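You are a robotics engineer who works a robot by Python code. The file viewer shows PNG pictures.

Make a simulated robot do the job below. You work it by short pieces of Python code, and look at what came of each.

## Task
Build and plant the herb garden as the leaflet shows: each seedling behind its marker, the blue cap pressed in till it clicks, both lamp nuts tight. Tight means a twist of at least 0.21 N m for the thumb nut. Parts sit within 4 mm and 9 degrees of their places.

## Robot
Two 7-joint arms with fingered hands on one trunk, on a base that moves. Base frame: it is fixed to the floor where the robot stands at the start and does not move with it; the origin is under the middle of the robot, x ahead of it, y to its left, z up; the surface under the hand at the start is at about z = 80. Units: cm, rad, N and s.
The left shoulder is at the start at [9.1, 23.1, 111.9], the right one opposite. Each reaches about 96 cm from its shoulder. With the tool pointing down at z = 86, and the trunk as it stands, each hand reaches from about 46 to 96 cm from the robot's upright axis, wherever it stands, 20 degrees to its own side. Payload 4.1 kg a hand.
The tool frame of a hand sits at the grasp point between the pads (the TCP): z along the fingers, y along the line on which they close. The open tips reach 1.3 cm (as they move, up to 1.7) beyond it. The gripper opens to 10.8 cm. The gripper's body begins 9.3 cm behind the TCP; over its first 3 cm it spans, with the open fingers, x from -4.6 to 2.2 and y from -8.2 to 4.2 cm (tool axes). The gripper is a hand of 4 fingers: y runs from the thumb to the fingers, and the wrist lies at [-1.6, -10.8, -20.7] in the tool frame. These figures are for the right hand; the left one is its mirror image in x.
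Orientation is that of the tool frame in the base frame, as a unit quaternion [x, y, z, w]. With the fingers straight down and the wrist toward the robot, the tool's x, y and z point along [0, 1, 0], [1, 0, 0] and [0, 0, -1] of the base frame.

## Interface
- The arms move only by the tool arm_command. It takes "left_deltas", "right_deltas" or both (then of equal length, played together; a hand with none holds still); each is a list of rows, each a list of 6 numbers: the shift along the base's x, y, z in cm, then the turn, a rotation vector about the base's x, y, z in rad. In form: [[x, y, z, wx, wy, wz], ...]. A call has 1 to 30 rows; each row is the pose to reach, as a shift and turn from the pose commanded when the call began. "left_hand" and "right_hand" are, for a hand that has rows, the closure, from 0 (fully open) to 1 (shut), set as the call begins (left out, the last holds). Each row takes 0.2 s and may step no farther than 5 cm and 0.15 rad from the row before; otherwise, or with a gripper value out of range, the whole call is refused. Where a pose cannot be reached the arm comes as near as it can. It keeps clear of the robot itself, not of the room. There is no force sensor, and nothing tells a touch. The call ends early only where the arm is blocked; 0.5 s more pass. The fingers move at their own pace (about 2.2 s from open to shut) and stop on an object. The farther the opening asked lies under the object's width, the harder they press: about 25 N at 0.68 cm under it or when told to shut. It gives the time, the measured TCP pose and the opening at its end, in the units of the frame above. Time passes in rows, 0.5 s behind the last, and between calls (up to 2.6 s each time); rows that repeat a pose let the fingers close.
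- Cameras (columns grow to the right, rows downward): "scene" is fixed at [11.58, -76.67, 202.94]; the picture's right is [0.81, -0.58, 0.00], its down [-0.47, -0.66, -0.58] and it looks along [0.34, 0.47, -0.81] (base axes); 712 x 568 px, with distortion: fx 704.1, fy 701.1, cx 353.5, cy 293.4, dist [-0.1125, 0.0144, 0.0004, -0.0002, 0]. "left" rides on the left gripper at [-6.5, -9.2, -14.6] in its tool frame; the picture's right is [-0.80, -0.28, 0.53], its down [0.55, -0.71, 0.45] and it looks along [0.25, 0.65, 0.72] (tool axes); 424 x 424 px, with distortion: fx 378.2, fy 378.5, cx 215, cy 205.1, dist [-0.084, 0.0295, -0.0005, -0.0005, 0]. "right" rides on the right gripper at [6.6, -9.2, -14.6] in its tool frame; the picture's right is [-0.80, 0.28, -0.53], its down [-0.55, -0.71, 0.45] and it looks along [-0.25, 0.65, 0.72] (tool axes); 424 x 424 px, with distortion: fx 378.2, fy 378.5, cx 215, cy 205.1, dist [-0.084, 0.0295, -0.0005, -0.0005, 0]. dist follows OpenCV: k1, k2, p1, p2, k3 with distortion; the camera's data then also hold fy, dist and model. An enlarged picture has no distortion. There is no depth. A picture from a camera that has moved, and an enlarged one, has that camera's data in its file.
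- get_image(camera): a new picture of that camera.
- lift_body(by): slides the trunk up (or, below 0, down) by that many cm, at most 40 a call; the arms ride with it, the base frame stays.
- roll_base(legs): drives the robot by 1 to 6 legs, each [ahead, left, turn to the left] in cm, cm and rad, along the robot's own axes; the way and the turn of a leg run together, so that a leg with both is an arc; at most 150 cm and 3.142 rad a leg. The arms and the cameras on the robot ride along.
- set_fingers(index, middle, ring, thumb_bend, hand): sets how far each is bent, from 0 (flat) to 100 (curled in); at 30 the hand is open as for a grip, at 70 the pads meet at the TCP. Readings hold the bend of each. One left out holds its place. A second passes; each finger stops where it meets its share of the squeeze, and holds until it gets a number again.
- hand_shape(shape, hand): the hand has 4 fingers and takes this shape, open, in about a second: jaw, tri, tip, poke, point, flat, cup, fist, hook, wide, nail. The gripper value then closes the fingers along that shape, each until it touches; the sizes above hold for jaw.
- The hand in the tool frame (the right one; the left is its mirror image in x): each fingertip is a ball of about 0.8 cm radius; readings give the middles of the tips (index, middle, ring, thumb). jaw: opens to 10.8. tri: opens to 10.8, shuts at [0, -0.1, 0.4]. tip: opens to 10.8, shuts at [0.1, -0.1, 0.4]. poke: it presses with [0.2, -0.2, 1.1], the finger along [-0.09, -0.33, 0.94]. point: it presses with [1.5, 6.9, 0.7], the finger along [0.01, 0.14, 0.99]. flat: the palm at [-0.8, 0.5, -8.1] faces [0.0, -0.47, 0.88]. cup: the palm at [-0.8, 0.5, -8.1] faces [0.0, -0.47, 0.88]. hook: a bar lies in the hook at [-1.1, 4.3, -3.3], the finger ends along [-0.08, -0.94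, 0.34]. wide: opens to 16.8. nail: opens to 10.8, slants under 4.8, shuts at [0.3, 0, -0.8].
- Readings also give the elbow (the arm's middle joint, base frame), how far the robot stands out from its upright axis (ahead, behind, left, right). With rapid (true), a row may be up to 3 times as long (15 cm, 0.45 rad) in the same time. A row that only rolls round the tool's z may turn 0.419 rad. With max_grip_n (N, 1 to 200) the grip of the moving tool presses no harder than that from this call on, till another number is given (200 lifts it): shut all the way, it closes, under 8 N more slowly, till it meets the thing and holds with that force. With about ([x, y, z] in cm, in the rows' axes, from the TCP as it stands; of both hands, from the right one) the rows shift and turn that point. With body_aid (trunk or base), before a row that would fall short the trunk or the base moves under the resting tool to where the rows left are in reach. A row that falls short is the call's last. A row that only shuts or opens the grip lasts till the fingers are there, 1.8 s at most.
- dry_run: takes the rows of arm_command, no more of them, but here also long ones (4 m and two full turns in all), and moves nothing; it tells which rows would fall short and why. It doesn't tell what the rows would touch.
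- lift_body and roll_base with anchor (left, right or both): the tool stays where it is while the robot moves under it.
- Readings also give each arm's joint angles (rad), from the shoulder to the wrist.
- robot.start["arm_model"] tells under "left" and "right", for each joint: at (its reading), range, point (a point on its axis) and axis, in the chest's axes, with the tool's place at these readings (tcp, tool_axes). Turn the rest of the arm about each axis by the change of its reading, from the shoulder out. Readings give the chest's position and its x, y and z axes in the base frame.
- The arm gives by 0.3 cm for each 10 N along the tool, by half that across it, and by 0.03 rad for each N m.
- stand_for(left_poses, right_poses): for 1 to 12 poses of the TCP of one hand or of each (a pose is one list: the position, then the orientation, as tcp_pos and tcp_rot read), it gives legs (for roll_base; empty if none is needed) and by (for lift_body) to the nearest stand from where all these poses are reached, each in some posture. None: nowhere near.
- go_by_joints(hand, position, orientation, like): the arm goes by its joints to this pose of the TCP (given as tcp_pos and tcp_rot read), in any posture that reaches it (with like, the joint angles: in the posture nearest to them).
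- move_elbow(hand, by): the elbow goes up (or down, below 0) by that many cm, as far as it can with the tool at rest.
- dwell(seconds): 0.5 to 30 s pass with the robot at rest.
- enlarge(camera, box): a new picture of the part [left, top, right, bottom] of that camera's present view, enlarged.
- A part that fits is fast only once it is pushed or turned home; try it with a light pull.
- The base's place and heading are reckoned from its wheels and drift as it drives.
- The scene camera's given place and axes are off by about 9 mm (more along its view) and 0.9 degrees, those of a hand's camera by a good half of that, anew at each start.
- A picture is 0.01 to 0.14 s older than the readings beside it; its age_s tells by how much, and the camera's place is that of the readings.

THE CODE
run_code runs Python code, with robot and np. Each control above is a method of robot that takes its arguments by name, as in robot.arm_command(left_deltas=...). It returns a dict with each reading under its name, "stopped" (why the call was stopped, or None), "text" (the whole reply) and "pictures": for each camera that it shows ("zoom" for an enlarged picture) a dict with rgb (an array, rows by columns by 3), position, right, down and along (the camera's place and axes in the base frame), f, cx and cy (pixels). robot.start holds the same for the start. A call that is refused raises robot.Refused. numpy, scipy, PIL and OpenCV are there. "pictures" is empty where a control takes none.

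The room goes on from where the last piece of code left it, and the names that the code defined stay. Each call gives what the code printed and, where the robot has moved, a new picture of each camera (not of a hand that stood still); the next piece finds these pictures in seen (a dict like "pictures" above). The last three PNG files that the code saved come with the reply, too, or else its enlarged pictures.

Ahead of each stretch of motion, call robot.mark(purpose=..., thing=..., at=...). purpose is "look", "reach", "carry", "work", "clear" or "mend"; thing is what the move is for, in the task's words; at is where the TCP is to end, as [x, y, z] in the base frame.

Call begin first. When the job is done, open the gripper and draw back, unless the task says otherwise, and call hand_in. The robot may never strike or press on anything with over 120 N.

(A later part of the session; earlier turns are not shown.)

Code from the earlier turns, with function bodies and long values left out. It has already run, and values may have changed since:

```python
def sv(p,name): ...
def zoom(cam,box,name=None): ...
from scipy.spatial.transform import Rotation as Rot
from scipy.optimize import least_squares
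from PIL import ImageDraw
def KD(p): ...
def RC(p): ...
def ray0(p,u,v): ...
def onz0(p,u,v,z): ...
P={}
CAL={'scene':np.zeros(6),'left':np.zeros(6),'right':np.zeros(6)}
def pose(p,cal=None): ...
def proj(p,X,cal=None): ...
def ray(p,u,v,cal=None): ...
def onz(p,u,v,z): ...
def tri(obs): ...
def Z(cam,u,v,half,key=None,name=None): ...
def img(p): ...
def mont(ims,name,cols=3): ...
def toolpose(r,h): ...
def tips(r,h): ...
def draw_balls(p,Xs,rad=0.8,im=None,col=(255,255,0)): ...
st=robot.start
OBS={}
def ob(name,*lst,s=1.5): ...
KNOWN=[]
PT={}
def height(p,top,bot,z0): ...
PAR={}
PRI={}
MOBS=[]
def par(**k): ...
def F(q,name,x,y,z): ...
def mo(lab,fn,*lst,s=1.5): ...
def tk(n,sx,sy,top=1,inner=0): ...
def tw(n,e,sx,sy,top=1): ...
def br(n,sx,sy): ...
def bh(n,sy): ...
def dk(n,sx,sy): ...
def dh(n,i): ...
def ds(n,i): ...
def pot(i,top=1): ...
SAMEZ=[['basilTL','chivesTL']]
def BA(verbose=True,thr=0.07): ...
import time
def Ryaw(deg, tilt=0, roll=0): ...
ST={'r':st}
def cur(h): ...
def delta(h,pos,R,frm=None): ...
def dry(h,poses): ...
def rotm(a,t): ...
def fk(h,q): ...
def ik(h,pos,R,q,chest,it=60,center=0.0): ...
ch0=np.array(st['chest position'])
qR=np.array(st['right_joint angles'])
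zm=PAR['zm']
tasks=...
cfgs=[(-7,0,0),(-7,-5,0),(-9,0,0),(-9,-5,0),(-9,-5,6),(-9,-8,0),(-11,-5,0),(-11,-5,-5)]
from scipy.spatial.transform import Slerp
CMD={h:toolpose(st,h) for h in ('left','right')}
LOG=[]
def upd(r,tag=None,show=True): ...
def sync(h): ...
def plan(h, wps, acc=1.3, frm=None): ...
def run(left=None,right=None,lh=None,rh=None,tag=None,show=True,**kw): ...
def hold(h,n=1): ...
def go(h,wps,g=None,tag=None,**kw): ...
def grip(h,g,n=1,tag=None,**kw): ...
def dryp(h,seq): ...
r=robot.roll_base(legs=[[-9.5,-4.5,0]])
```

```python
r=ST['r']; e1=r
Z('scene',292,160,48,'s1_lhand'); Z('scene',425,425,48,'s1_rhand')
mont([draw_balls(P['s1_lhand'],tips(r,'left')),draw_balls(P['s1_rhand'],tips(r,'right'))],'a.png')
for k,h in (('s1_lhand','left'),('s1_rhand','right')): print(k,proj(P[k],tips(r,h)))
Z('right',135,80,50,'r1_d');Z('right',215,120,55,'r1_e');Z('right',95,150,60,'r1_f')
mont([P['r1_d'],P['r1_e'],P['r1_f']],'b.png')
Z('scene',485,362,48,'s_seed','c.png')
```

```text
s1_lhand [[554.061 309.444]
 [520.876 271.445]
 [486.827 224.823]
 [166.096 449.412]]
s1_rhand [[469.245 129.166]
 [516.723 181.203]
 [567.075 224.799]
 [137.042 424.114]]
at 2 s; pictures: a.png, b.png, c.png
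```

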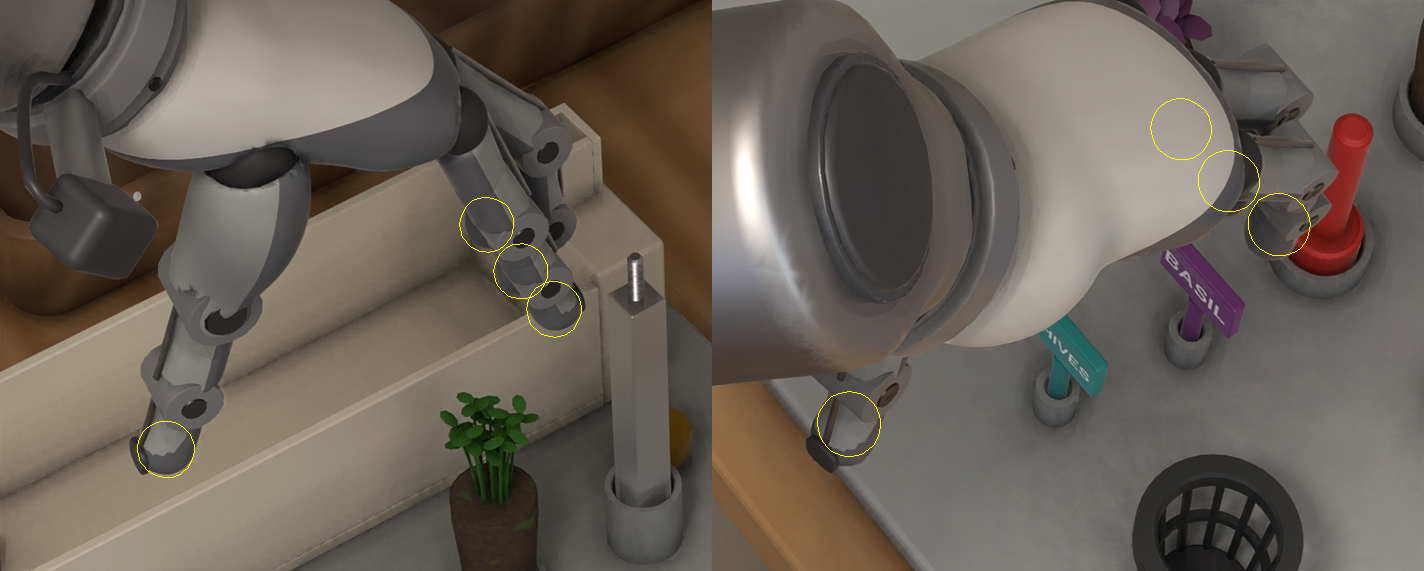

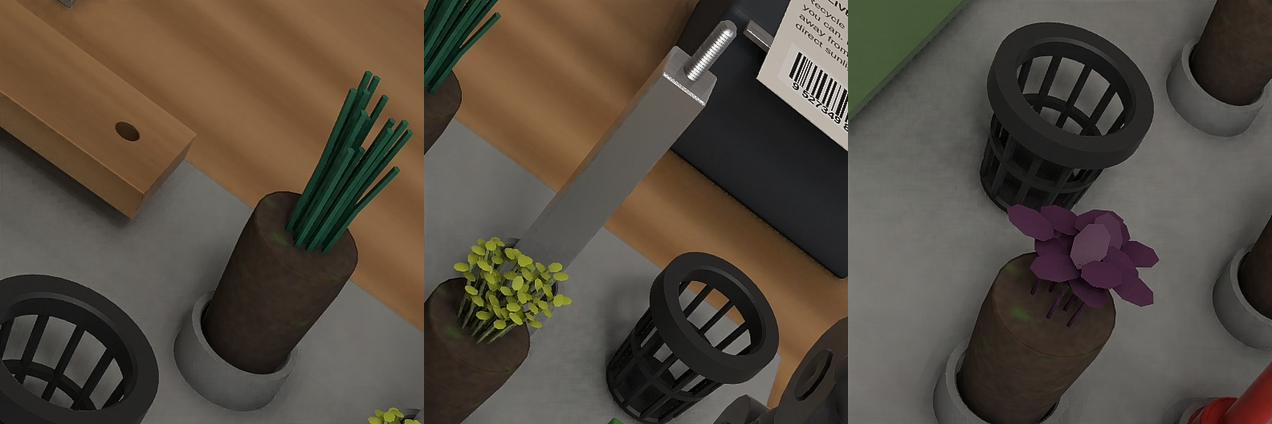

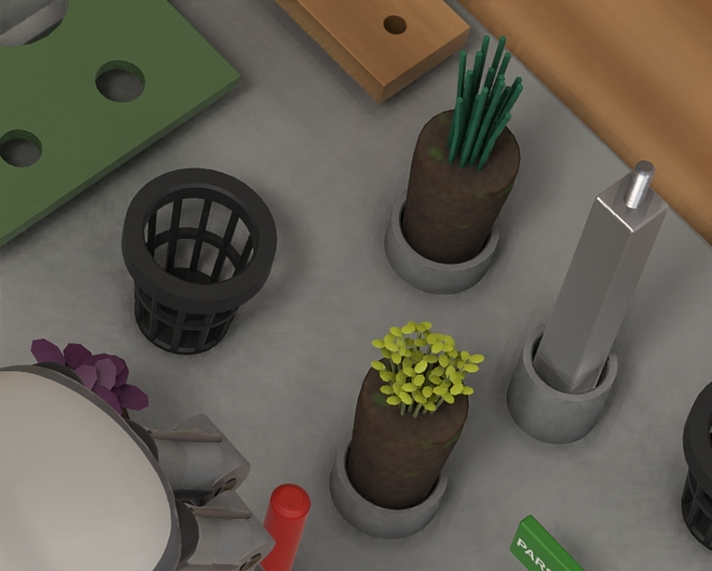

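```python
par(e_x=(0,0.3),e_y=(0,0.3),e_a=(0,0.005),FHx=-2.2,FHy=-11.7,CHx=2.2,CHy=-11.7)
def E0(q):
    a=q['e_a']; return np.array([[np.cos(a),-np.sin(a),0],[np.sin(a),np.cos(a),0],[0,0,1]]),np.array([q['e_x'],q['e_y'],0])
def pose(p,cal=None):
    cal=CAL if cal is None else cal
    R,C=RC(p); x=cal[p['cam']]; R,C=R@Rot.from_rotvec(x[3:]).as_matrix(), C+R@x[:3]
    if p.get('ep0'): A,b=E0(PAR); R,C=A@R,A@C+b
    return R,C
KN0={'s_lhand','s_rhand','r0_fing2','l0_fing2'}
BASEC={}
def BA(verbose=True,thr=0.07,pn_show=None):
    names=[n for n in OBS if len(OBS[n])>1]; pn=list(PAR); cams=['scene','left','right']
    o=18+len(pn)
    x0=np.concatenate([CAL[c] for c in cams]+[[PAR[n] for n in pn]]+[tri([o_[:3] for o_ in OBS[n]])[0] for n in names])
    base={}
    def fastpose(k,cal,cache,q):
        if k not in cache:
            pp=P[k]
            if k not in base: base[k]=RC(pp)+KD(pp)
            R,C,K,D=base[k]; x=cal[pp['cam']]
            if pp['cam'] not in cache: cache[pp['cam']]=Rot.from_rotvec(x[3:]).as_matrix()
            R,C=R@cache[pp['cam']],C+R@x[:3]
            if pp.get('ep0'): A,b=E0(q); R,C=A@R,A@C+b
            cache[k]=(R,C,K,D)
        return cache[k]
    def pj(k,X,cal,cache,q):
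        R,C,K,D=fastpose(k,cal,cache,q); Y=(X-C)@R; x=Y[0]/Y[2]; y=Y[1]/Y[2]; r2=x*x+y*y; kk=1+D[0]*r2+D[1]*r2*r2
        return np.array([K[0,0]*(x*kk+2*D[2]*x*y+D[3]*(r2+2*x*x))+K[0,2],K[1,1]*(y*kk+D[2]*(r2+2*y*y)+2*D[3]*x*y)+K[1,2]]),K[0,0]/Y[2]
    def res(x,lab=None):
        cal={c:x[6*i:6*i+6] for i,c in enumerate(cams)}; q=dict(zip(pn,x[18:o])); X={n:x[o+3*i:o+3+3*i] for i,n in enumerate(names)}
        r=[]; cache={}
        r+=list(cal['scene']/np.array([.8,.8,1.3,.013,.013,.013]))
        for c in ('left','right'): r+=list(cal[c]/np.array([.45,.45,.6,.008,.008,.008]))
        r+=[(q[n]-PRI[n][0])/PRI[n][1] for n in pn]
        def add(n,p,Xw,u,v,s):
            uv,sc=pj(p,Xw,cal,cache,q); s2=np.hypot(s,0.0 if P[p]['cam']=='scene' else 0.05*sc); e=uv-(u,v); r.extend(e/s2)
            if lab is not None: lab.append((n,p,(u,v),(e/sc).round(3)))
        for n in names:
            for p,u,v,s in OBS[n]: add(n,p,X[n],u,v,s)
        for n,fn,p,u,v,s in MOBS: add(n,p,fn(q),u,v,s)
        A,b=E0(q)
        for p,u,v,Xk,s in KNOWN: add('known',p,A@Xk+b if p in KN0 else Xk,u,v,s*P[p]['f']/np.linalg.norm(Xk-P[p]['position']))
        for g in SAMEZ:
            zs=np.array([X[n][2] for n in g if n in X]); r+=list((zs-zs.mean())/0.03)
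        return np.array(r)
    s=least_squares(res,x0,loss='soft_l1',f_scale=1.5,x_scale='jac',max_nfev=25,ftol=1e-5)
    for i,c in enumerate(cams): CAL[c]=s.x[6*i:6*i+6].copy()
    for i,n in enumerate(pn): PAR[n]=float(s.x[18+i])
    for i,n in enumerate(names): PT[n]=s.x[o+3*i:o+3+3*i].copy()
    cov=np.linalg.inv(s.jac.T@s.jac); sd=np.sqrt(np.diag(cov))
    print('cost',round(s.cost,1),len(s.fun)-len(s.x))
    for i,c in enumerate(cams): print(c,CAL[c][:3],np.degrees(CAL[c][3:]),'sd',sd[6*i:6*i+3],np.degrees(sd[6*i+3:6*i+6]))
    lab=[]; res(s.x,lab)
    if verbose:
        print(', '.join('%s=%.3f(%.2f)'%(n,PAR[n],sd[18+i]) for i,n in enumerate(pn)))
        for i,n in enumerate(names): print(n,PT[n],sd[o+3*i:o+3+3*i])
    for l in lab:
        if np.abs(l[3]).max()>thr: print(l)
def fh(n): return lambda q:F(q,n,q['FHx'],q['FHy'],q['zm']+q['DZ'])
def chh(n): return lambda q:F(q,n,q['CHx'],q['CHy'],q['zm']+q['DZ'])
mo('deckFR',dk('d0',1,-1),('s_deckR',556,294),('r1_a',346,215),s=2);mo('deckNR',dk('d0',-1,-1),('s_deckR',297,469),s=2)
mo('dh',dh('d0',2),('s_deckR',211.5,100.5));mo('dh',dh('d0',3),('s_deckR',319.5,213));mo('dh',dh('d0',1),('l1_b',196,112))
mo('ds',ds('d0',2),('s_deckR',104,145));mo('ds',ds('d0',3),('s_deckR',212,261));mo('ds',ds('d0',0),('l1_b',105,301));mo('ds',ds('d0',1),('l1_b',270,205))
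mo('fh',fh('d0'),('s_deckR',333,369),('r1_a',120.5,307),('r0_deck',41,241));mo('ch',chh('d0'),('s_deckR',434.5,301),('r1_a',213,223.5),('r0_deck',167,105))
mo('pot3',pot(3),('s_deckR',514.5,455),('s_seed',199.5,234),('r1_f',227,87),s=2.5);mo('pot1',pot(1),('r1_c',352,294),s=3);mo('pot2',pot(2),('r1_e',296,310),s=3);mo('pot0',pot(0),('l1_c',98,251),s=2.5)
mo('bhL',bh('b0',1),('l1_a',136.5,87.5));mo('bhR',bh('b0',-1),('r1_d',127.5,131))
mo('bar',br('b0',-1,1),('l1_a',121,153),s=2.5);mo('bar',br('b0',1,1),('l1_a',79,70),s=2.5);mo('bar',br('b0',-1,-1),('r1_d',144,198),s=2.5);mo('bar',br('b0',1,-1),('r1_d',197,134),s=2.5)
mo('deckFL',dk('d0',1,1),('l1_a',249,180));mo('deckNL',dk('d0',-1,1),('l1_c',394,156),s=2)
ob('cap',('l1_a',125.5,326),s=2);ob('floatTop',('r1_b',221,71),s=2);ob('nutR',('r1_b',325,350));ob('basilTL',('r1_b',12,266),s=2.5);ob('chivesTL',('r1_c',66,94),s=2.5);ob('studR',('r1_e',305,27),('s_seed',644,167),s=2.5)
tr=tips(e1,'right'); tl=tips(e1,'left')
for p,X,uv in [('s1_lhand',tl[0],(555,305)),('s1_lhand',tl[3],(167,446)),('s1_rhand',tr[2],(564,224)),('s1_rhand',tr[3],(137,430))]: KNOWN.append((p,uv[0],uv[1],X,0.12))
t0=time.time(); BA(); print(time.time()-t0)
```

```text
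cost 34.7 220
scene [0.504 0.229 1.946] [-0.675 -0.84  -0.138] sd [0.443 0.376 0.229] [0.177 0.221 0.102]
left [-0.75   0.176  0.415] [-0.06  -0.389 -0.222] sd [0.128 0.12  0.225] [0.233 0.23  0.205]
right [-0.062 -0.329  0.788] [ 0.215 -0.046 -0.254] sd [0.126 0.1   0.152] [0.195 0.261 0.16 ]
zm=81.181(0.42), t0_x=60.361(0.21), t0_y=27.547(0.40), t0_a=-1.553(0.00), TL=34.363(0.15), TW=9.845(0.09), TH=7.094(0.11), TB=3.135(0.06), TS=2.409(0.04), TT=2.906(0.05), HS=31.261(0.11), b0_x=77.165(0.23), b0_y=-13.399(0.14), b0_a=0.028(0.00), BZ=2.423(0.36), BL=34.388(0.12), BW=3.962(0.07), d0_x=66.160(0.19), d0_y=-13.678(0.14), d0_a=0.028(0.00), DZ=2.123(0.36), DL=27.779(0.09), DW=11.218(0.06), DHx=1.391(0.03), DHy=10.816(0.05), DP=5.818(0.02), DSx=-3.416(0.05), DSh=1.501(0.07), PH=5.129(0.39), p0_x=60.613(0.18), p0_y=7.358(0.17), p1_x=50.192(0.13), p1_y=-49.080(0.10), p2_x=75.377(0.21), p2_y=-48.277(0.12), p3_x=65.619(0.18), p3_y=-32.520(0.10), e_x=0.069(0.05), e_y=-0.146(0.09), e_a=0.003(0.00), FHx=-2.216(0.05), FHy=-11.648(0.05), CHx=2.205(0.05), CHy=-11.639(0.05)
cap [69.327  6.413 82.868] [0.238 0.209 0.331]
leafBR [ 85.952 -23.49   79.821] [0.394 0.196 0.458]
leafframeBR [ 85.988 -22.672  80.834] [0.34  0.174 0.388]
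nutR [ 60.791 -49.586  82.463] [0.158 0.111 0.22 ]
floatTop [ 60.401 -42.445  89.786] [0.146 0.081 0.191]
studR [ 73.441 -42.062  95.976] [0.174 0.086 0.179]
basilTL [ 55.055 -41.051  87.054] [0.142 0.084 0.204]
chivesTL [ 50.542 -40.188  87.053] [0.13  0.082 0.205]
('tw', 's_tankN', (134, 243), array([0.075, 0.057]))
('tw', 's_tankF', (310, 96), array([ 0.076, -0.089]))
('tw', 's_tankF', (358, 199), array([0.009, 0.076]))
('barNL', 's_barL', (256, 233), array([ 0.019, -0.092]))
('barFR', 'r0_bar', (372, 240), array([ 0.083, -0.082]))
('pot', 'r0_a', (108, 214), array([ 0.163, -0.18 ]))
('dh', 'l1_b', (196, 112), array([-0.079, -0.071]))
('pot0', 'l1_c', (98, 251), array([ 0.038, -0.074]))
('bar', 'l1_a', (79, 70), array([0.01 , 0.101]))
('bar', 'r1_d', (144, 198), array([-0.039, -0.114]))
('known', 's_lhand', (170, 426), array([-0.009, -0.079]))
('known', 's_rhand', (546, 194), array([0.112, 0.033]))
('known', 's_rhand', (137, 386), array([ 0.104, -0.212]))
('known', 's1_lhand', (555, 305), array([-0.037,  0.146]))
('known', 's1_lhand', (167, 446), array([-0.061,  0.098]))
('known', 's1_rhand', (564, 224), array([-0.001,  0.138]))
('known', 's1_rhand', (137, 430), array([-0.109, -0.051]))
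3.927305221557617
at 2 s; pictures: none, as the robot has not moved
```

```python
ch=np.array(ST['r']['chest position']); qL=np.array(ST['r']['left_joint angles'])
yaw0=np.degrees(PAR['t0_a']); print(yaw0)
pre=np.array([59.55,27.5,103])
qt,e,mg,Pp=ik('left',pre,Ryaw(yaw0),qR,ch,center=0.5); print(qt,e,mg,Pp[3])
for s_ in np.linspace(0,1,9):
    p,R,A,Pp=fk('left',qL+s_*(qt-qL)); print(p+ch,R[:,2],Pp[3]+ch)
# alternative: stay in the present posture
q=qL.copy()
for s_ in np.linspace(0,1,7):
    q,e,mg,Pp=ik('left',CMD['left'][1]*(1-s_)+s_*pre,Ryaw(yaw0*s_),q,ch,center=0.5); print(round(e,2),q,mg.min().round(2),Pp[3])
```

```text
-88.9576808433934
[ 1.418  1.109 -0.951  1.235  2.151 -1.575 -1.015] 3.104086303797563e-14 [1.549 1.457 1.614 1.2   0.711 0.432 1.987] [ 27.978  44.311 116.404]
[ 51.012  -0.539 116.553] [ 0.004 -0.    -1.   ] [ 32.507  31.725 126.969]
[ 45.163 -10.086 121.234] [-0.316 -0.536 -0.783] [ 32.413  33.441 125.49 ]
[ 43.781 -13.607 134.768] [-0.475 -0.866 -0.155] [ 32.175  35.126 124.036]
[ 51.431  -7.723 148.933] [-0.238 -0.798  0.553] [ 31.796  36.774 122.616]
[ 65.459   5.661 153.489] [ 0.312 -0.383  0.87 ] [ 31.279  38.382 121.243]
[ 77.746  20.044 144.211] [0.817 0.099 0.569] [ 30.633  39.944 119.925]
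[ 80.865  28.781 126.214] [ 0.931  0.339 -0.136] [ 29.861  41.455 118.674]
[ 73.271  29.944 109.89 ] [ 0.585  0.246 -0.773] [ 28.974  42.912 117.497]
[ 59.55  27.5  103.  ] [ 0. -0. -1.] [ 27.978  44.311 116.404]
0.0 [ 2.104  0.9   -1.485  1.546 -1.537  1.388 -2.031] 0.62 [ 28.005  31.508 134.57 ]
0.0 [ 1.967  1.043 -1.426  1.595 -1.505  1.241 -2.372] 0.63 [ 27.325  37.449 130.815]
0.0 [ 1.717  1.126 -1.203  1.568 -1.463  1.218 -2.782] 0.22 [ 27.384  42.051 124.454]
6.05 [ 1.327  1.02  -0.658  1.463 -1.568  1.458 -3.002] 0.0 [ 29.486  43.014 113.369]
18.95 [ 1.203  0.928 -0.438  1.285 -1.568  1.612 -3.002] 0.0 [ 30.332  41.951 108.66 ]
32.15 [ 1.207  0.857 -0.356  1.013 -1.568  1.76  -3.002] 0.0 [ 31.625  40.027 107.831]
47.42 [ 1.325  0.805 -0.436  0.592 -1.566  1.874 -3.002] 0.0 [ 33.555  37.056 110.825]
at 2 s; pictures: none, as the robot has not moved
```

```python
def quat(R): return [float(x) for x in Rot.from_matrix(R).as_quat()]
robot.mark(purpose='reach',thing='tank',at=[59.55,27.5,86.6])
try:
    r=robot.go_by_joints(hand='left',position=[float(x) for x in pre],orientation=quat(Ryaw(yaw0)),like=[float(x) for x in qt])
    CMD['left']=(Ryaw(yaw0),pre.copy()); upd(r); print(r['text'])
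    r=robot.hand_shape(shape='wide',hand='left'); upd(r); print(r['left_fingertips'])
except robot.Refused as ex: print('refused',ex)
```

```text
t 8.7 stopped None
  left [ 59.56  27.44 103.05] yaw -88.7 err [ 0.01 -0.06  0.05] [-0.002  0.002  0.004] open 10.78 [30.0, 30.0, 30.0, 30.0]
  right [ 44.77 -44.57 103.16] yaw 0.0 err [-0.14  0.11  0.1 ] [0. 0. 0.] open 10.75 [30.0, 30.0, 30.0, 30.0]
time: 8.7
left_tcp_pos: [59.56, 27.44, 103.05]
left_tcp_rot: [1.0, 0.011, -0.001, 0.001]
left_opening: 10.78
left_shape: jaw
left_bend: [30.0, 30.0, 30.0, 30.0]
left_fingertips: [[-0.89, 6.11, 0.38], [1.01, 6.2, 0.4], [2.85, 6.23, -0.03], [0.69, -6.16, 0.13]]
left_joint angles: [1.414, 1.117, -0.932, 1.248, 2.15, -1.576, -1.005]
left_elbow: [27.63, 44.93, 116.28]
right_tcp_pos: [44.77, -44.57, 103.16]
right_tcp_rot: [0.707, 0.707, -0.001, -0.002]
right_opening: 10.75
right_shape: jaw
right_bend: [30.0, 30.0, 30.0, 30.0]
right_fingertips: [[0.89, 6.09, 0.33], [-0.96, 6.21, 0.48], [-2.83, 6.29, -0.01], [-0.7, -6.09, 0.24]]
right_joint angles: [0.777, 1.752, -0.51, 2.304, 1.384, -1.192, 0.942]
right_elbow: [5.25, -65.08, 118.76]
trunk travel left (down, up): [-60.0, 34.0]
robot x, y, heading: [-9.39, -4.62, 0.0]
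stands out: [75.5, 28.9, 56.3, 68.5]
chest position: [-9.03, -4.7, 109.17]
chest axes: [[1.0, 0.0011, -0.0037], [-0.0011, 1.0, 0.0003], [0.0037, -0.0003, 1.0]]
t 9.6 stopped None
  left [ 59.57  27.43 103.05] yaw -88.7 err [ 0.02 -0.07  0.05] [-0.004  0.002  0.004] open 16.28 [13.0, 15.0, 12.0, 0.0]
  right [ 44.78 -44.58 103.15] yaw 0.0 err [-0.13  0.1   0.09] [0. 0. 0.] open 10.75 [30.0, 30.0, 30.0, 30.0]
[[-0.94, 9.02, -1.74], [0.97, 8.97, -1.81], [2.84, 8.99, -2.11], [1.03, -8.79, -1.49]]
at 10 s; pictures: scene, left
```

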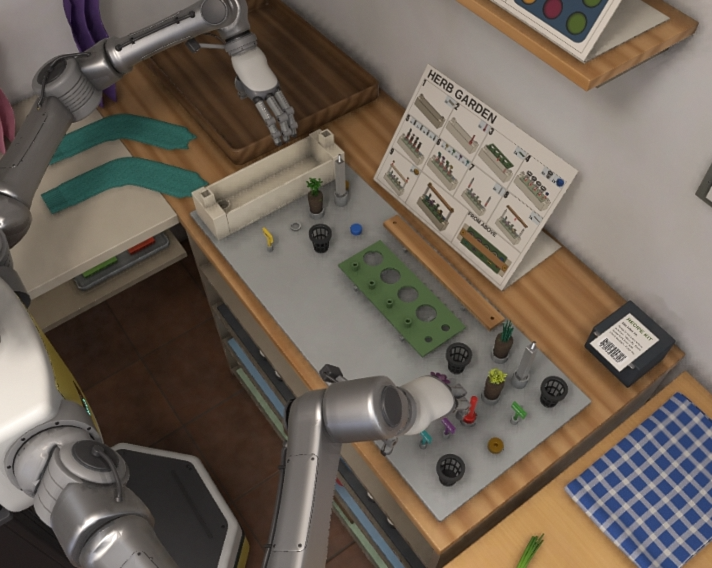

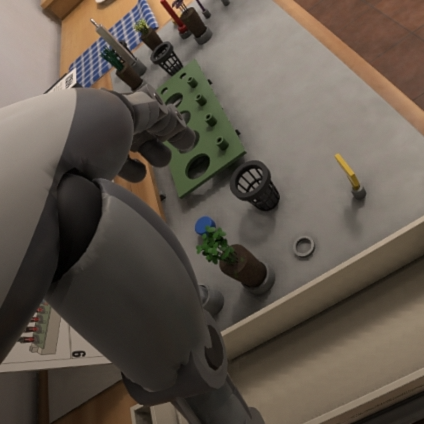

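```python
Z('left',205,150,50,'l2_a');Z('left',240,205,50,'l2_b');Z('left',330,205,58,'l2_c')
mont([P['l2_a'],P['l2_b'],P['l2_c']],'a.png')
Z('left',150,45,45,'l2_d');Z('left',320,320,104,'l2_e');Z('left',160,388,36,'l2_f')
def overlay(p,polys,col=(255,255,0),im=None):
    im=img(p) if im is None else im; d=ImageDraw.Draw(im)
    for X in polys:
        X=np.asarray(X,float)
        if X.ndim==1:
            u,v=proj(p,X); d.line([(u-6,v),(u+6,v)],fill=col); d.line([(u,v-6),(u,v+6)],fill=col)
        else:
            Xs=np.concatenate([np.linspace(X[i],X[i+1],8 if len(X)<10 else 2) for i in range(len(X)-1)])
            R,C=pose(p); ok=((Xs-C)@R[:,2])>2
            d.line([tuple(x) for x in proj(p,Xs[ok])],fill=col,width=1)
    return im
def circ(c,r,n=36,R=np.eye(3)):
    t=np.linspace(0,2*np.pi,n+1); return np.asarray(c)+(np.c_[r*np.cos(t),r*np.sin(t),0*t])@R.T
def tankpoly(n,q=PAR):
    o=[[tk(n,a,b)(q) for a,b in [(-1,-1),(-1,1),(1,1),(1,-1),(-1,-1)]]]
    for e in (-1,1): o.append([tw(n,e,a,b)(q) for a,b in [(-1,-1),(-1,1),(1,1),(1,-1),(-1,-1)]]); o.append([tk(n,-1,e,1,1)(q),tk(n,1,e,1,1)(q)])
    return o
mont([P['l2_d'],overlay(P['l2_e'],tankpoly('t0')),overlay(P['l2_f'],tankpoly('t0'))],'b.png')
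```

```text
at 10 s; pictures: a.png, b.png
```

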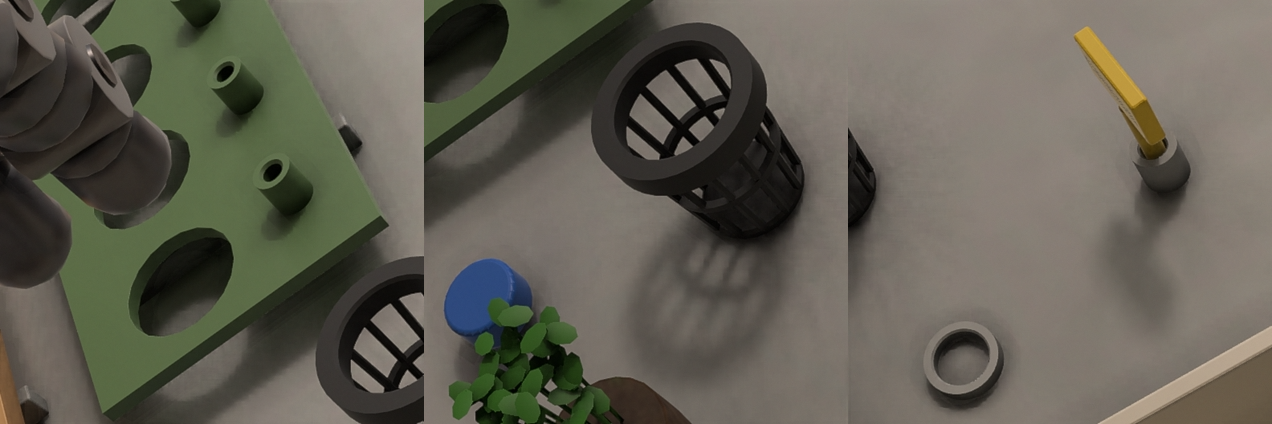

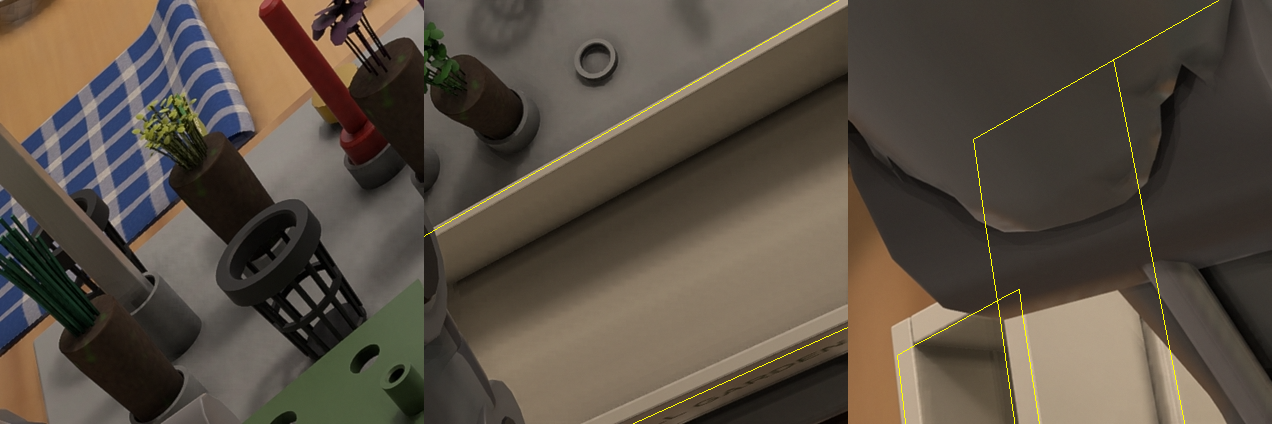

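```python
mo('deckNL',dk('d0',-1,1),('l2_a',382,216),s=2);mo('deckFL',dk('d0',1,1),('l2_a',103,409),s=2);mo('dh',dh('d0',0),('l2_a',181,282),s=2.5)
mo('ds',ds('d0',0),('l2_a',272,171));mo('ds',ds('d0',1),('l2_a',226,72));mo('ds',ds('d0',3),('l2_d',396,373));mo('fh',fh('d0'),('l2_d',366,359))
mo('pot0',pot(0),('l2_b',250,100),s=3);mo('pot3',pot(3),('l2_d',258,243),s=3);ob('cap',('l2_b',56,298),s=3)
ob('ring',('l2_c',113,358),('s_left',242,319));ob('cressM',('l2_c',261,67.5),('s_left',76.5,359.5),s=2)
mo('tw',tw('t0',1,1,1),('l2_f',43,326),s=3)
BA(thr=0.1)
mont([overlay(P['l2_e'],tankpoly('t0')),overlay(P['l2_f'],tankpoly('t0'))],'b.png')
```

```text
cost 39.7 244
scene [0.618 0.244 2.04 ] [-0.669 -0.906 -0.141] sd [0.232 0.319 0.207] [0.148 0.105 0.096]
left [-0.709  0.16   0.237] [-0.132 -0.441 -0.493] sd [0.102 0.087 0.114] [0.107 0.131 0.148]
right [-0.057 -0.303  0.731] [ 0.273 -0.01  -0.273] sd [0.119 0.097 0.134] [0.183 0.21  0.141]
zm=81.418(0.21), t0_x=60.216(0.07), t0_y=27.374(0.07), t0_a=-1.552(0.00), TL=34.276(0.09), TW=9.827(0.08), TH=7.072(0.11), TB=3.127(0.05), TS=2.405(0.04), TT=2.900(0.05), HS=31.196(0.05), b0_x=77.025(0.10), b0_y=-13.436(0.06), b0_a=0.028(0.00), BZ=2.341(0.17), BL=34.333(0.07), BW=3.957(0.07), d0_x=66.015(0.06), d0_y=-13.749(0.06), d0_a=0.028(0.00), DZ=2.091(0.16), DL=27.709(0.06), DW=11.186(0.05), DHx=1.397(0.03), DHy=10.789(0.04), DP=5.805(0.02), DSx=-3.405(0.04), DSh=1.503(0.05), PH=5.063(0.17), p0_x=60.467(0.06), p0_y=7.240(0.07), p1_x=50.126(0.10), p1_y=-49.067(0.09), p2_x=75.244(0.14), p2_y=-48.256(0.10), p3_x=65.515(0.10), p3_y=-32.544(0.07), e_x=0.042(0.04), e_y=-0.147(0.09), e_a=0.004(0.00), FHx=-2.211(0.05), FHy=-11.620(0.04), CHx=2.201(0.05), CHy=-11.615(0.04)
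cap [69.222  6.37  82.939] [0.067 0.067 0.15 ]
leafBR [ 85.773 -23.518  80.015] [0.289 0.154 0.374]
leafframeBR [ 85.811 -22.701  81.021] [0.216 0.125 0.292]
nutR [ 60.72  -49.56   82.598] [0.119 0.093 0.166]
floatTop [ 60.33  -42.434  89.895] [0.113 0.07  0.154]
studR [ 73.347 -42.048  96.076] [0.132 0.071 0.14 ]
basilTL [ 54.993 -41.045  87.17 ] [0.109 0.075 0.165]
chivesTL [ 50.489 -40.186  87.169] [0.101 0.076 0.166]
ring [59.195 15.598 81.821] [0.056 0.076 0.131]
cressM [51.279 13.284 87.193] [0.063 0.091 0.113]
('potL', 'l0_pot', (252, 331), array([-0.108,  0.013]))
('pot', 'r0_a', (108, 214), array([ 0.187, -0.181]))
('bar', 'r1_d', (144, 198), array([-0.047, -0.111]))
('deckFL', 'l2_a', (103, 409), array([0.018, 0.153]))
('pot3', 'l2_d', (258, 243), array([0.157, 0.036]))
('known', 's_rhand', (546, 194), array([0.127, 0.056]))
('known', 's_rhand', (137, 386), array([ 0.103, -0.186]))
('known', 's1_lhand', (555, 305), array([-0.016,  0.13 ]))
('known', 's1_rhand', (564, 224), array([0.023, 0.157]))
('known', 's1_rhand', (137, 430), array([-0.101, -0.03 ]))
at 10 s; pictures: b.png
```

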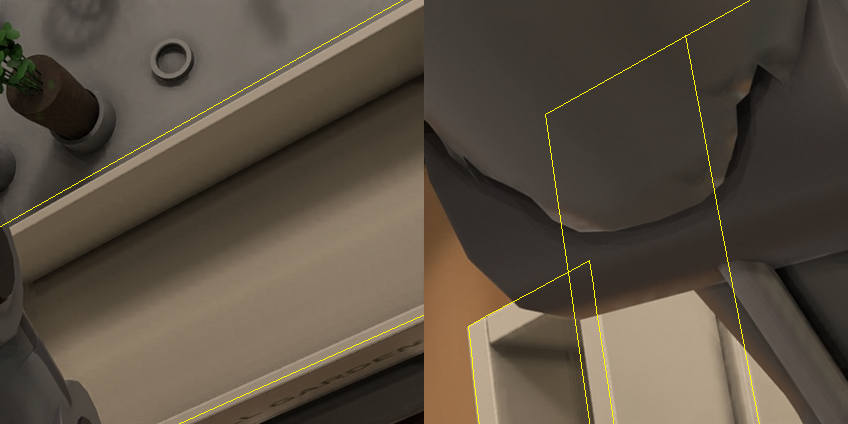

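```python
yaw0=np.degrees(PAR['t0_a'])
g0=np.array([PAR['t0_x']-0.8,PAR['t0_y']-0.02,86.5])
r=go('left',[(g0+[0,0,6],Ryaw(yaw0),3.0,1),(g0,None,1.5)],g=0.25,tag='tk1')
print(r['left_fingertips'])
Z('scene',275,170,60,None,'a.png')
```

```text
t 12.0 stopped None
  left [59.43 27.52 86.53] yaw -88.7 err [0.014 0.166 0.03 ] [-0.004  0.004  0.004] open 12.67 [27.0, 26.0, 25.0, 2.0]
  right [ 44.8  -44.57 103.14] yaw 0.0 err [-0.11  0.11  0.08] [0. 0. 0.] open 10.75 [30.0, 30.0, 30.0, 30.0]
[[-0.93, 7.0, -0.18], [0.96, 7.08, -0.13], [2.74, 7.16, -0.44], [0.9, -7.05, -0.43]]
at 12 s; pictures: scene, left, a.png
```

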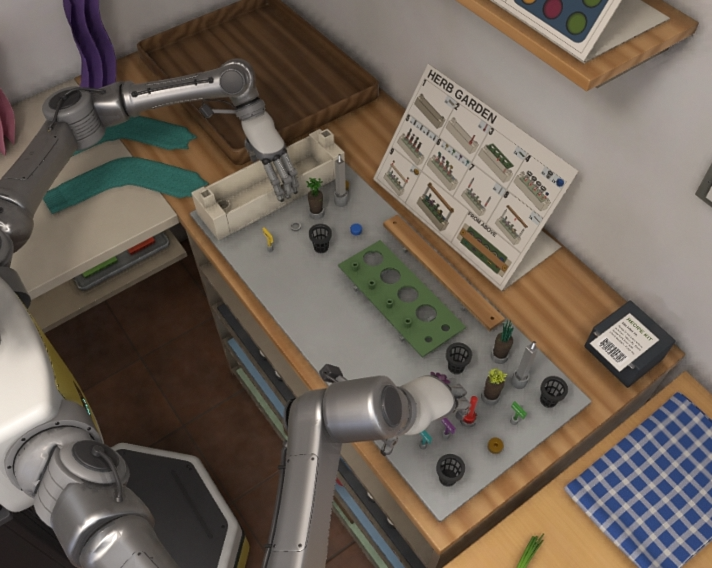

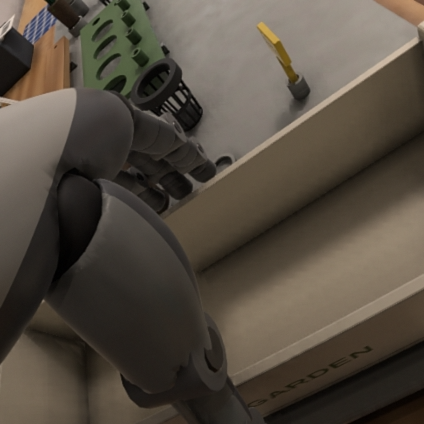

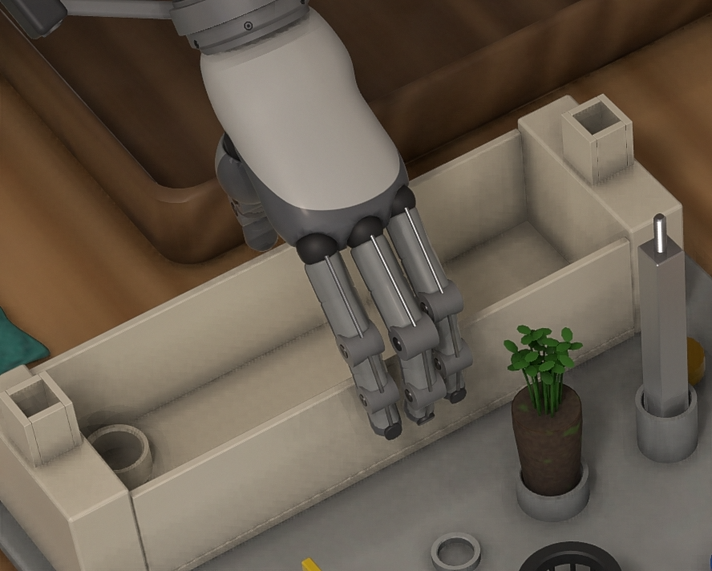

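```python
r=grip('left',1.0,tag='tk2'); print(r['left_fingertips'])
overlay(Z('scene',275,170,60),tankpoly('t0')).save('a.png')
```

```text
t 13.5 stopped None
  left [59.39 27.53 86.48] yaw -88.7 err [-0.026  0.176 -0.02 ] [-0.002  0.002  0.004] open 10.11 [31.0, 34.0, 34.0, 31.0]
  right [ 44.77 -44.58 103.16] yaw 0.0 err [-0.14  0.1   0.1 ] [0. 0. 0.] open 10.75 [30.0, 30.0, 30.0, 30.0]
[[-0.89, 5.98, 0.42], [1.04, 5.65, 0.38], [2.7, 5.56, 0.03], [0.75, -5.77, 0.31]]
at 14 s; pictures: scene, left, a.png
```

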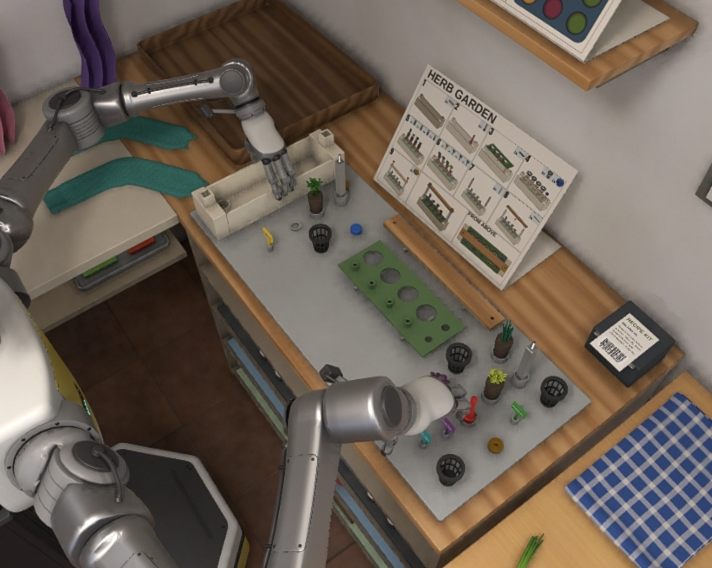

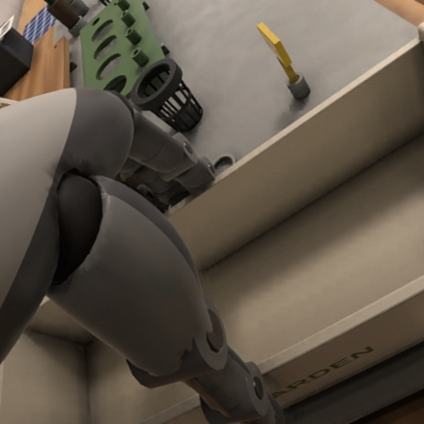

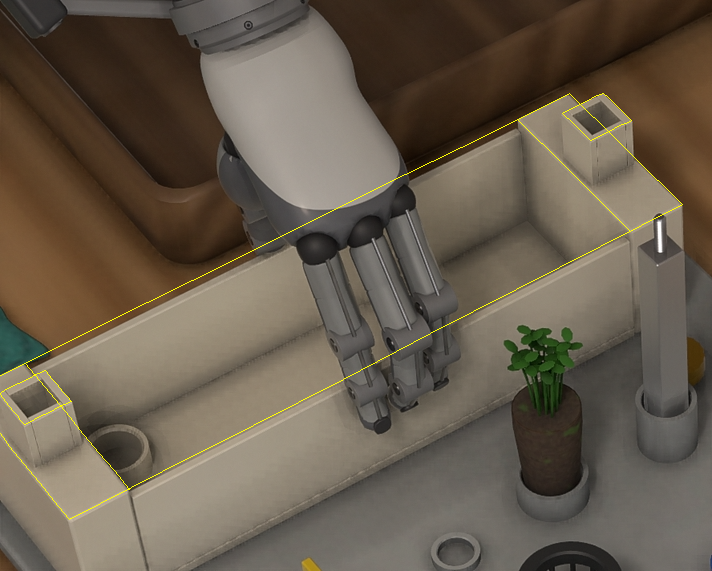

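```python
tkdest=np.array([51.6,-12.0])
robot.mark(purpose='carry',thing='tank',at=[51.6,-12.8,86.5])
r=go('left',[(g0+[0,0,3],None,1.0)],tag='tk3'); print(r['left_fingertips'])
q=dict(PAR); q['zm']+=r['left_tcp_pos'][2]-86.48
overlay(Z('scene',265,175,75),tankpoly('t0',q)).save('a.png')
```

```text
t 15.6 stopped None
  left [59.37 27.41 89.54] yaw -88.9 err [-0.046  0.056  0.04 ] [-0.     0.004  0.002] open 10.51 [33.0, 34.0, 34.0, 31.0]
  right [ 44.82 -44.58 103.02] yaw 0.0 err [-0.09  0.1  -0.04] [-0.001  0.001  0.   ] open 10.75 [30.0, 30.0, 30.0, 30.0]
[[-0.93, 5.68, 0.57], [0.96, 5.58, 0.47], [2.7, 5.56, 0.03], [0.67, -5.63, 0.33]]
at 16 s; pictures: scene, left, a.png
```

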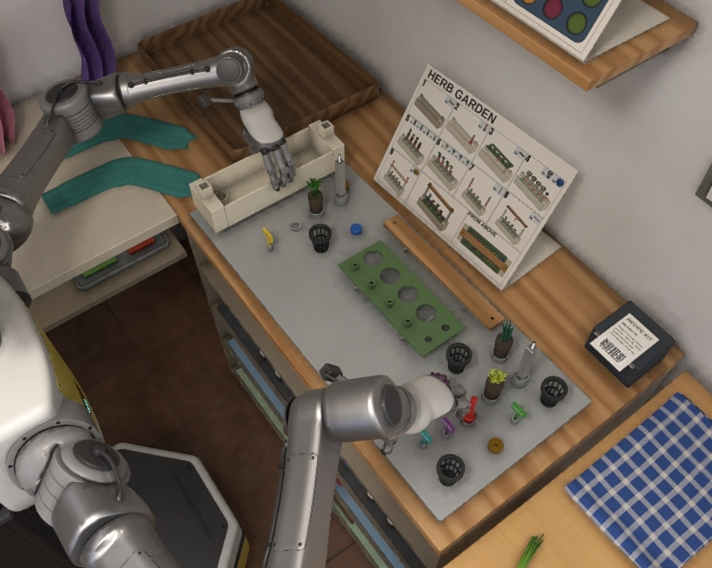

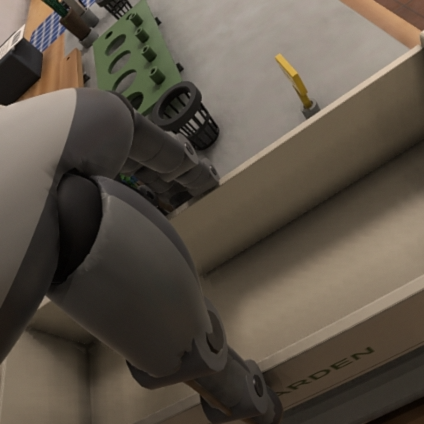

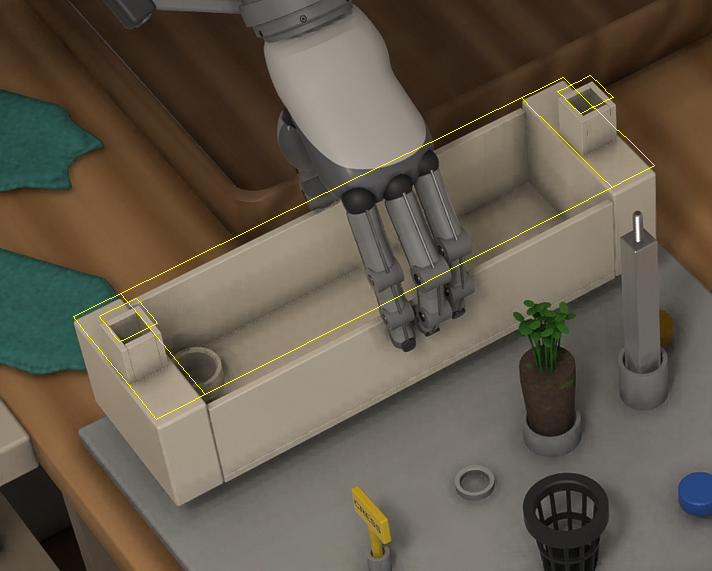

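```python
yF=1.6
wp=[([g0[0],g0[1],100],Ryaw(yaw0),2.5,3),([53.5,15,100],Ryaw(-42),3.0,8),([51.6,-12.8,99],Ryaw(yF),3.0,4),([51.6,-12.8,88.3],Ryaw(yF),2.0)]
seq=plan('left',wp,acc=0.8); print(len(seq)); dryp('left',seq)
```

```text
28
every row is in reach
at 16 s; pictures: scene
```

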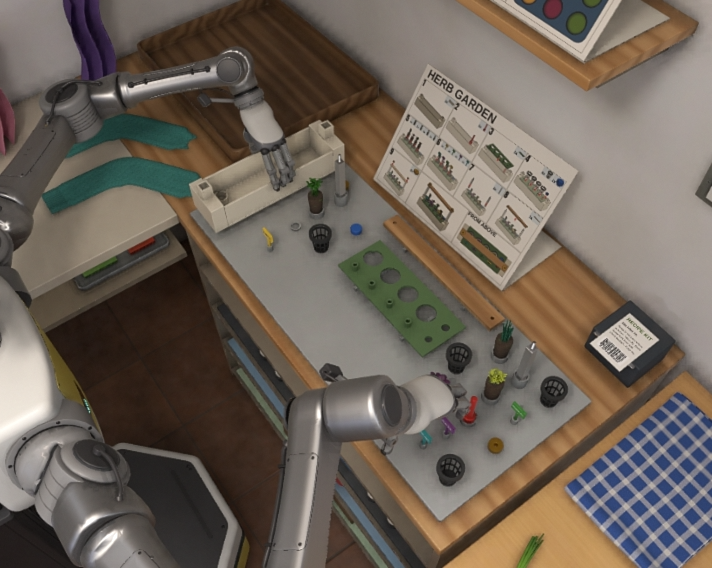

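```python
r=run(left=seq,tag='tk4'); print(r['left_fingertips'],r['left_joint angles'])
par(t1_x=51.6,t1_y=-12,t1_a=np.radians(yF))
q=dict(PAR); q['zm']+=1.5
overlay(Z('scene',335,320,95),tankpoly('t1',q)).save('a.png')
```

```text
t 22.4 stopped None
  left [ 51.57 -12.7   88.37] yaw 1.6 err [-0.03  0.1   0.07] [-0.001 -0.001  0.   ] open 10.01 [32.0, 34.0, 34.0, 33.0]
  right [ 44.89 -44.66 103.16] yaw 0.0 err [-0.02  0.02  0.1 ] [0. 0. 0.] open 10.75 [30.0, 30.0, 30.0, 30.0]
[[-0.89, 5.79, 0.53], [0.96, 5.6, 0.48], [2.73, 5.54, 0.08], [0.76, -5.52, 0.34]] [1.538, 0.487, -1.45, 1.941, 0.892, -1.553, 1.847]
at 22 s; pictures: scene, left, a.png
```

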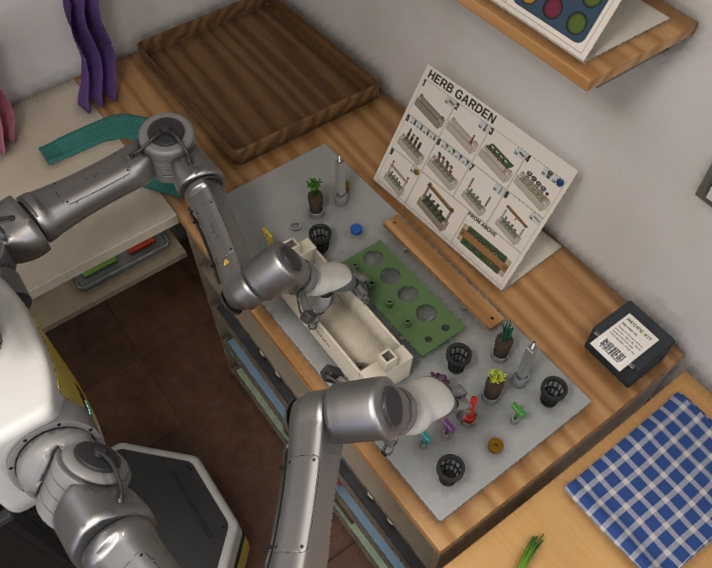

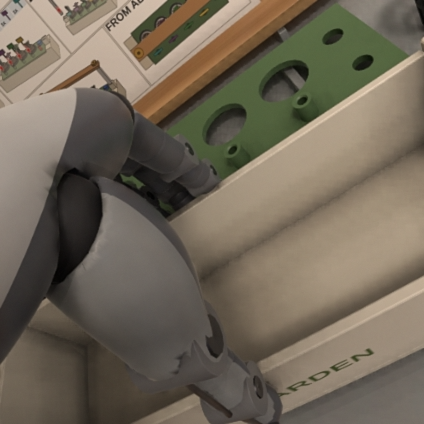

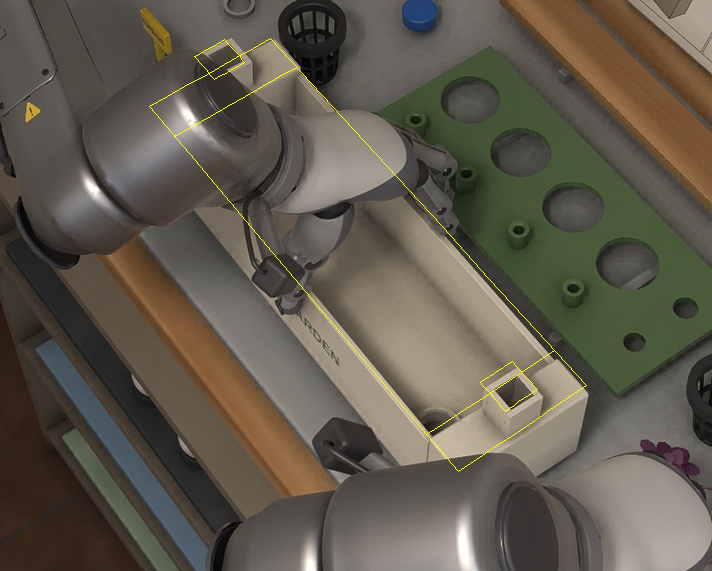

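```python
r=go('left',[([51.6,-12.8,86.7],None,0.8)]); print(r['left_fingertips'])
robot.mark(purpose='clear',thing='tank',at=[51.6,-12.8,97])
r=grip('left',0.22)
r=go('left',[([51.6,-12.8,97],None,3.0)],tag='tk5')
overlay(Z('scene',335,320,95),tankpoly('t1')).save('a.png')
for z in (82.5,83,83.5,84,84.5):
    X=onz(P['s_tankN'],279,275,z); a=PAR['t0_a']; d=X[:2]-[PAR['t0_x'],PAR['t0_y']]
    print(z,np.cos(a)*d[0]+np.sin(a)*d[1],-np.sin(a)*d[0]+np.cos(a)*d[1])
```

```text
t 23.5 stopped None
  left [ 51.64 -12.81  87.1 ] yaw 1.5 err [ 0.04 -0.01  0.4 ] [-0.003 -0.011 -0.002] open 10.0 [32.0, 34.0, 34.0, 33.0]
  right [ 44.84 -44.63 103.19] yaw 0.0 err [-0.07  0.05  0.13] [0. 0. 0.] open 10.75 [30.0, 30.0, 30.0, 30.0]
[[-0.89, 5.79, 0.53], [1.01, 5.57, 0.4], [2.73, 5.54, 0.08], [0.76, -5.52, 0.34]]
t 25.2 stopped None
  left [ 51.58 -12.86  86.75] yaw 1.6 err [-0.02 -0.06  0.05] [0.003 0.    0.   ] open 13.15 [25.0, 24.0, 24.0, 0.0]
  right [ 44.85 -44.68 103.13] yaw 0.0 err [-0.06  0.    0.07] [0. 0. 0.] open 10.75 [30.0, 30.0, 30.0, 30.0]
t 26.6 stopped None
  left [ 51.62 -12.96  96.96] yaw 1.6 err [ 0.02 -0.16 -0.04] [0.003 0.    0.   ] open 13.17 [25.0, 24.0, 23.0, 0.0]
  right [ 44.86 -44.66 103.12] yaw 0.0 err [-0.05  0.02  0.06] [0. 0. 0.] open 10.75 [30.0, 30.0, 30.0, 30.0]
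82.5 -3.1015643861241737 -11.057990768376559
83 -2.6556474818859153 -11.219810828807242
83.5 -2.2097305776476857 -11.381630889237933
84 -1.7638136734094414 -11.543450949668628
84.5 -1.3178967691712116 -11.70527101009931
at 27 s; pictures: scene, left, a.png
```

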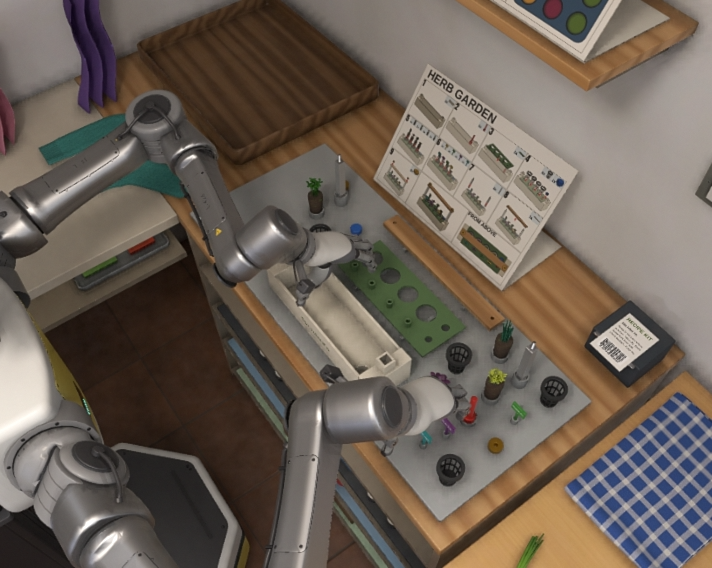

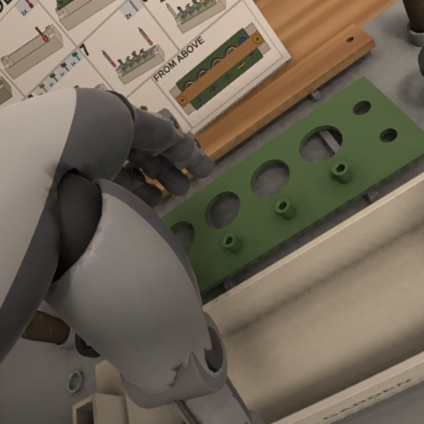

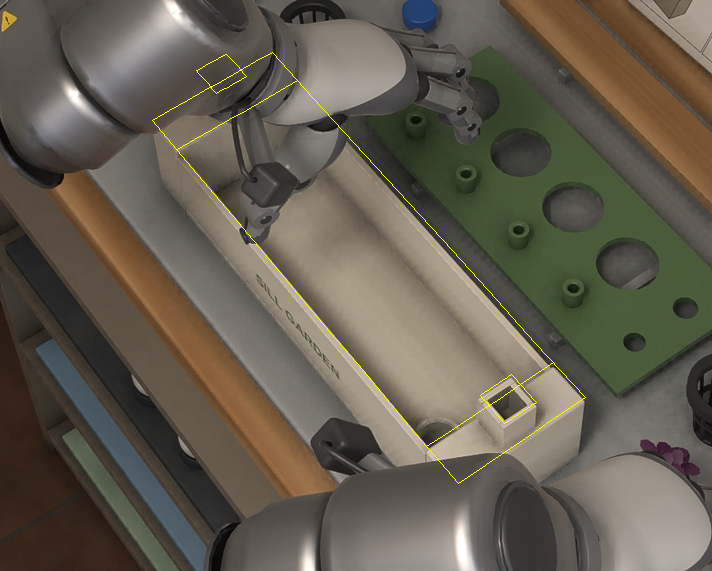

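```python
Z('scene',372,358,48,'s2_tR','a.png')
Z('left',100,388,36,'l3_a');Z('left',365,110,58,'l3_b');Z('left',285,205,62,'l3_c')
Z('left',370,50,50,'l3_d')
mont([P['l3_a'],P['l3_b'],P['l3_c']],'b.png')
Z('scene',300,305,48,'s2_tL')
mont([P['s2_tL'],P['l3_d']],'c.png')
robot.mark(purpose='reach',thing='float',at=[60.3,-42.4,89.3])
r=robot.hand_shape(shape='tri',hand='right'); upd(r); print(r['right_fingertips'])
```

```text
t 27.5 stopped None
  left [ 51.57 -12.93  97.05] yaw 1.6 err [-0.03 -0.13  0.05] [0.003 0.    0.   ] open 13.17 [25.0, 24.0, 23.0, 0.0]
  right [ 44.84 -44.68 103.14] yaw 0.0 err [-0.07  0.    0.08] [0. 0. 0.] open 10.53 [30.0, 30.0, 93.0, 31.0]
[[1.03, 6.1, 0.38], [-0.96, 6.21, 0.48], [-2.73, -0.83, -5.73], [-0.7, -6.09, 0.24]]
at 27 s; pictures: scene, a.png, b.png, c.png
```

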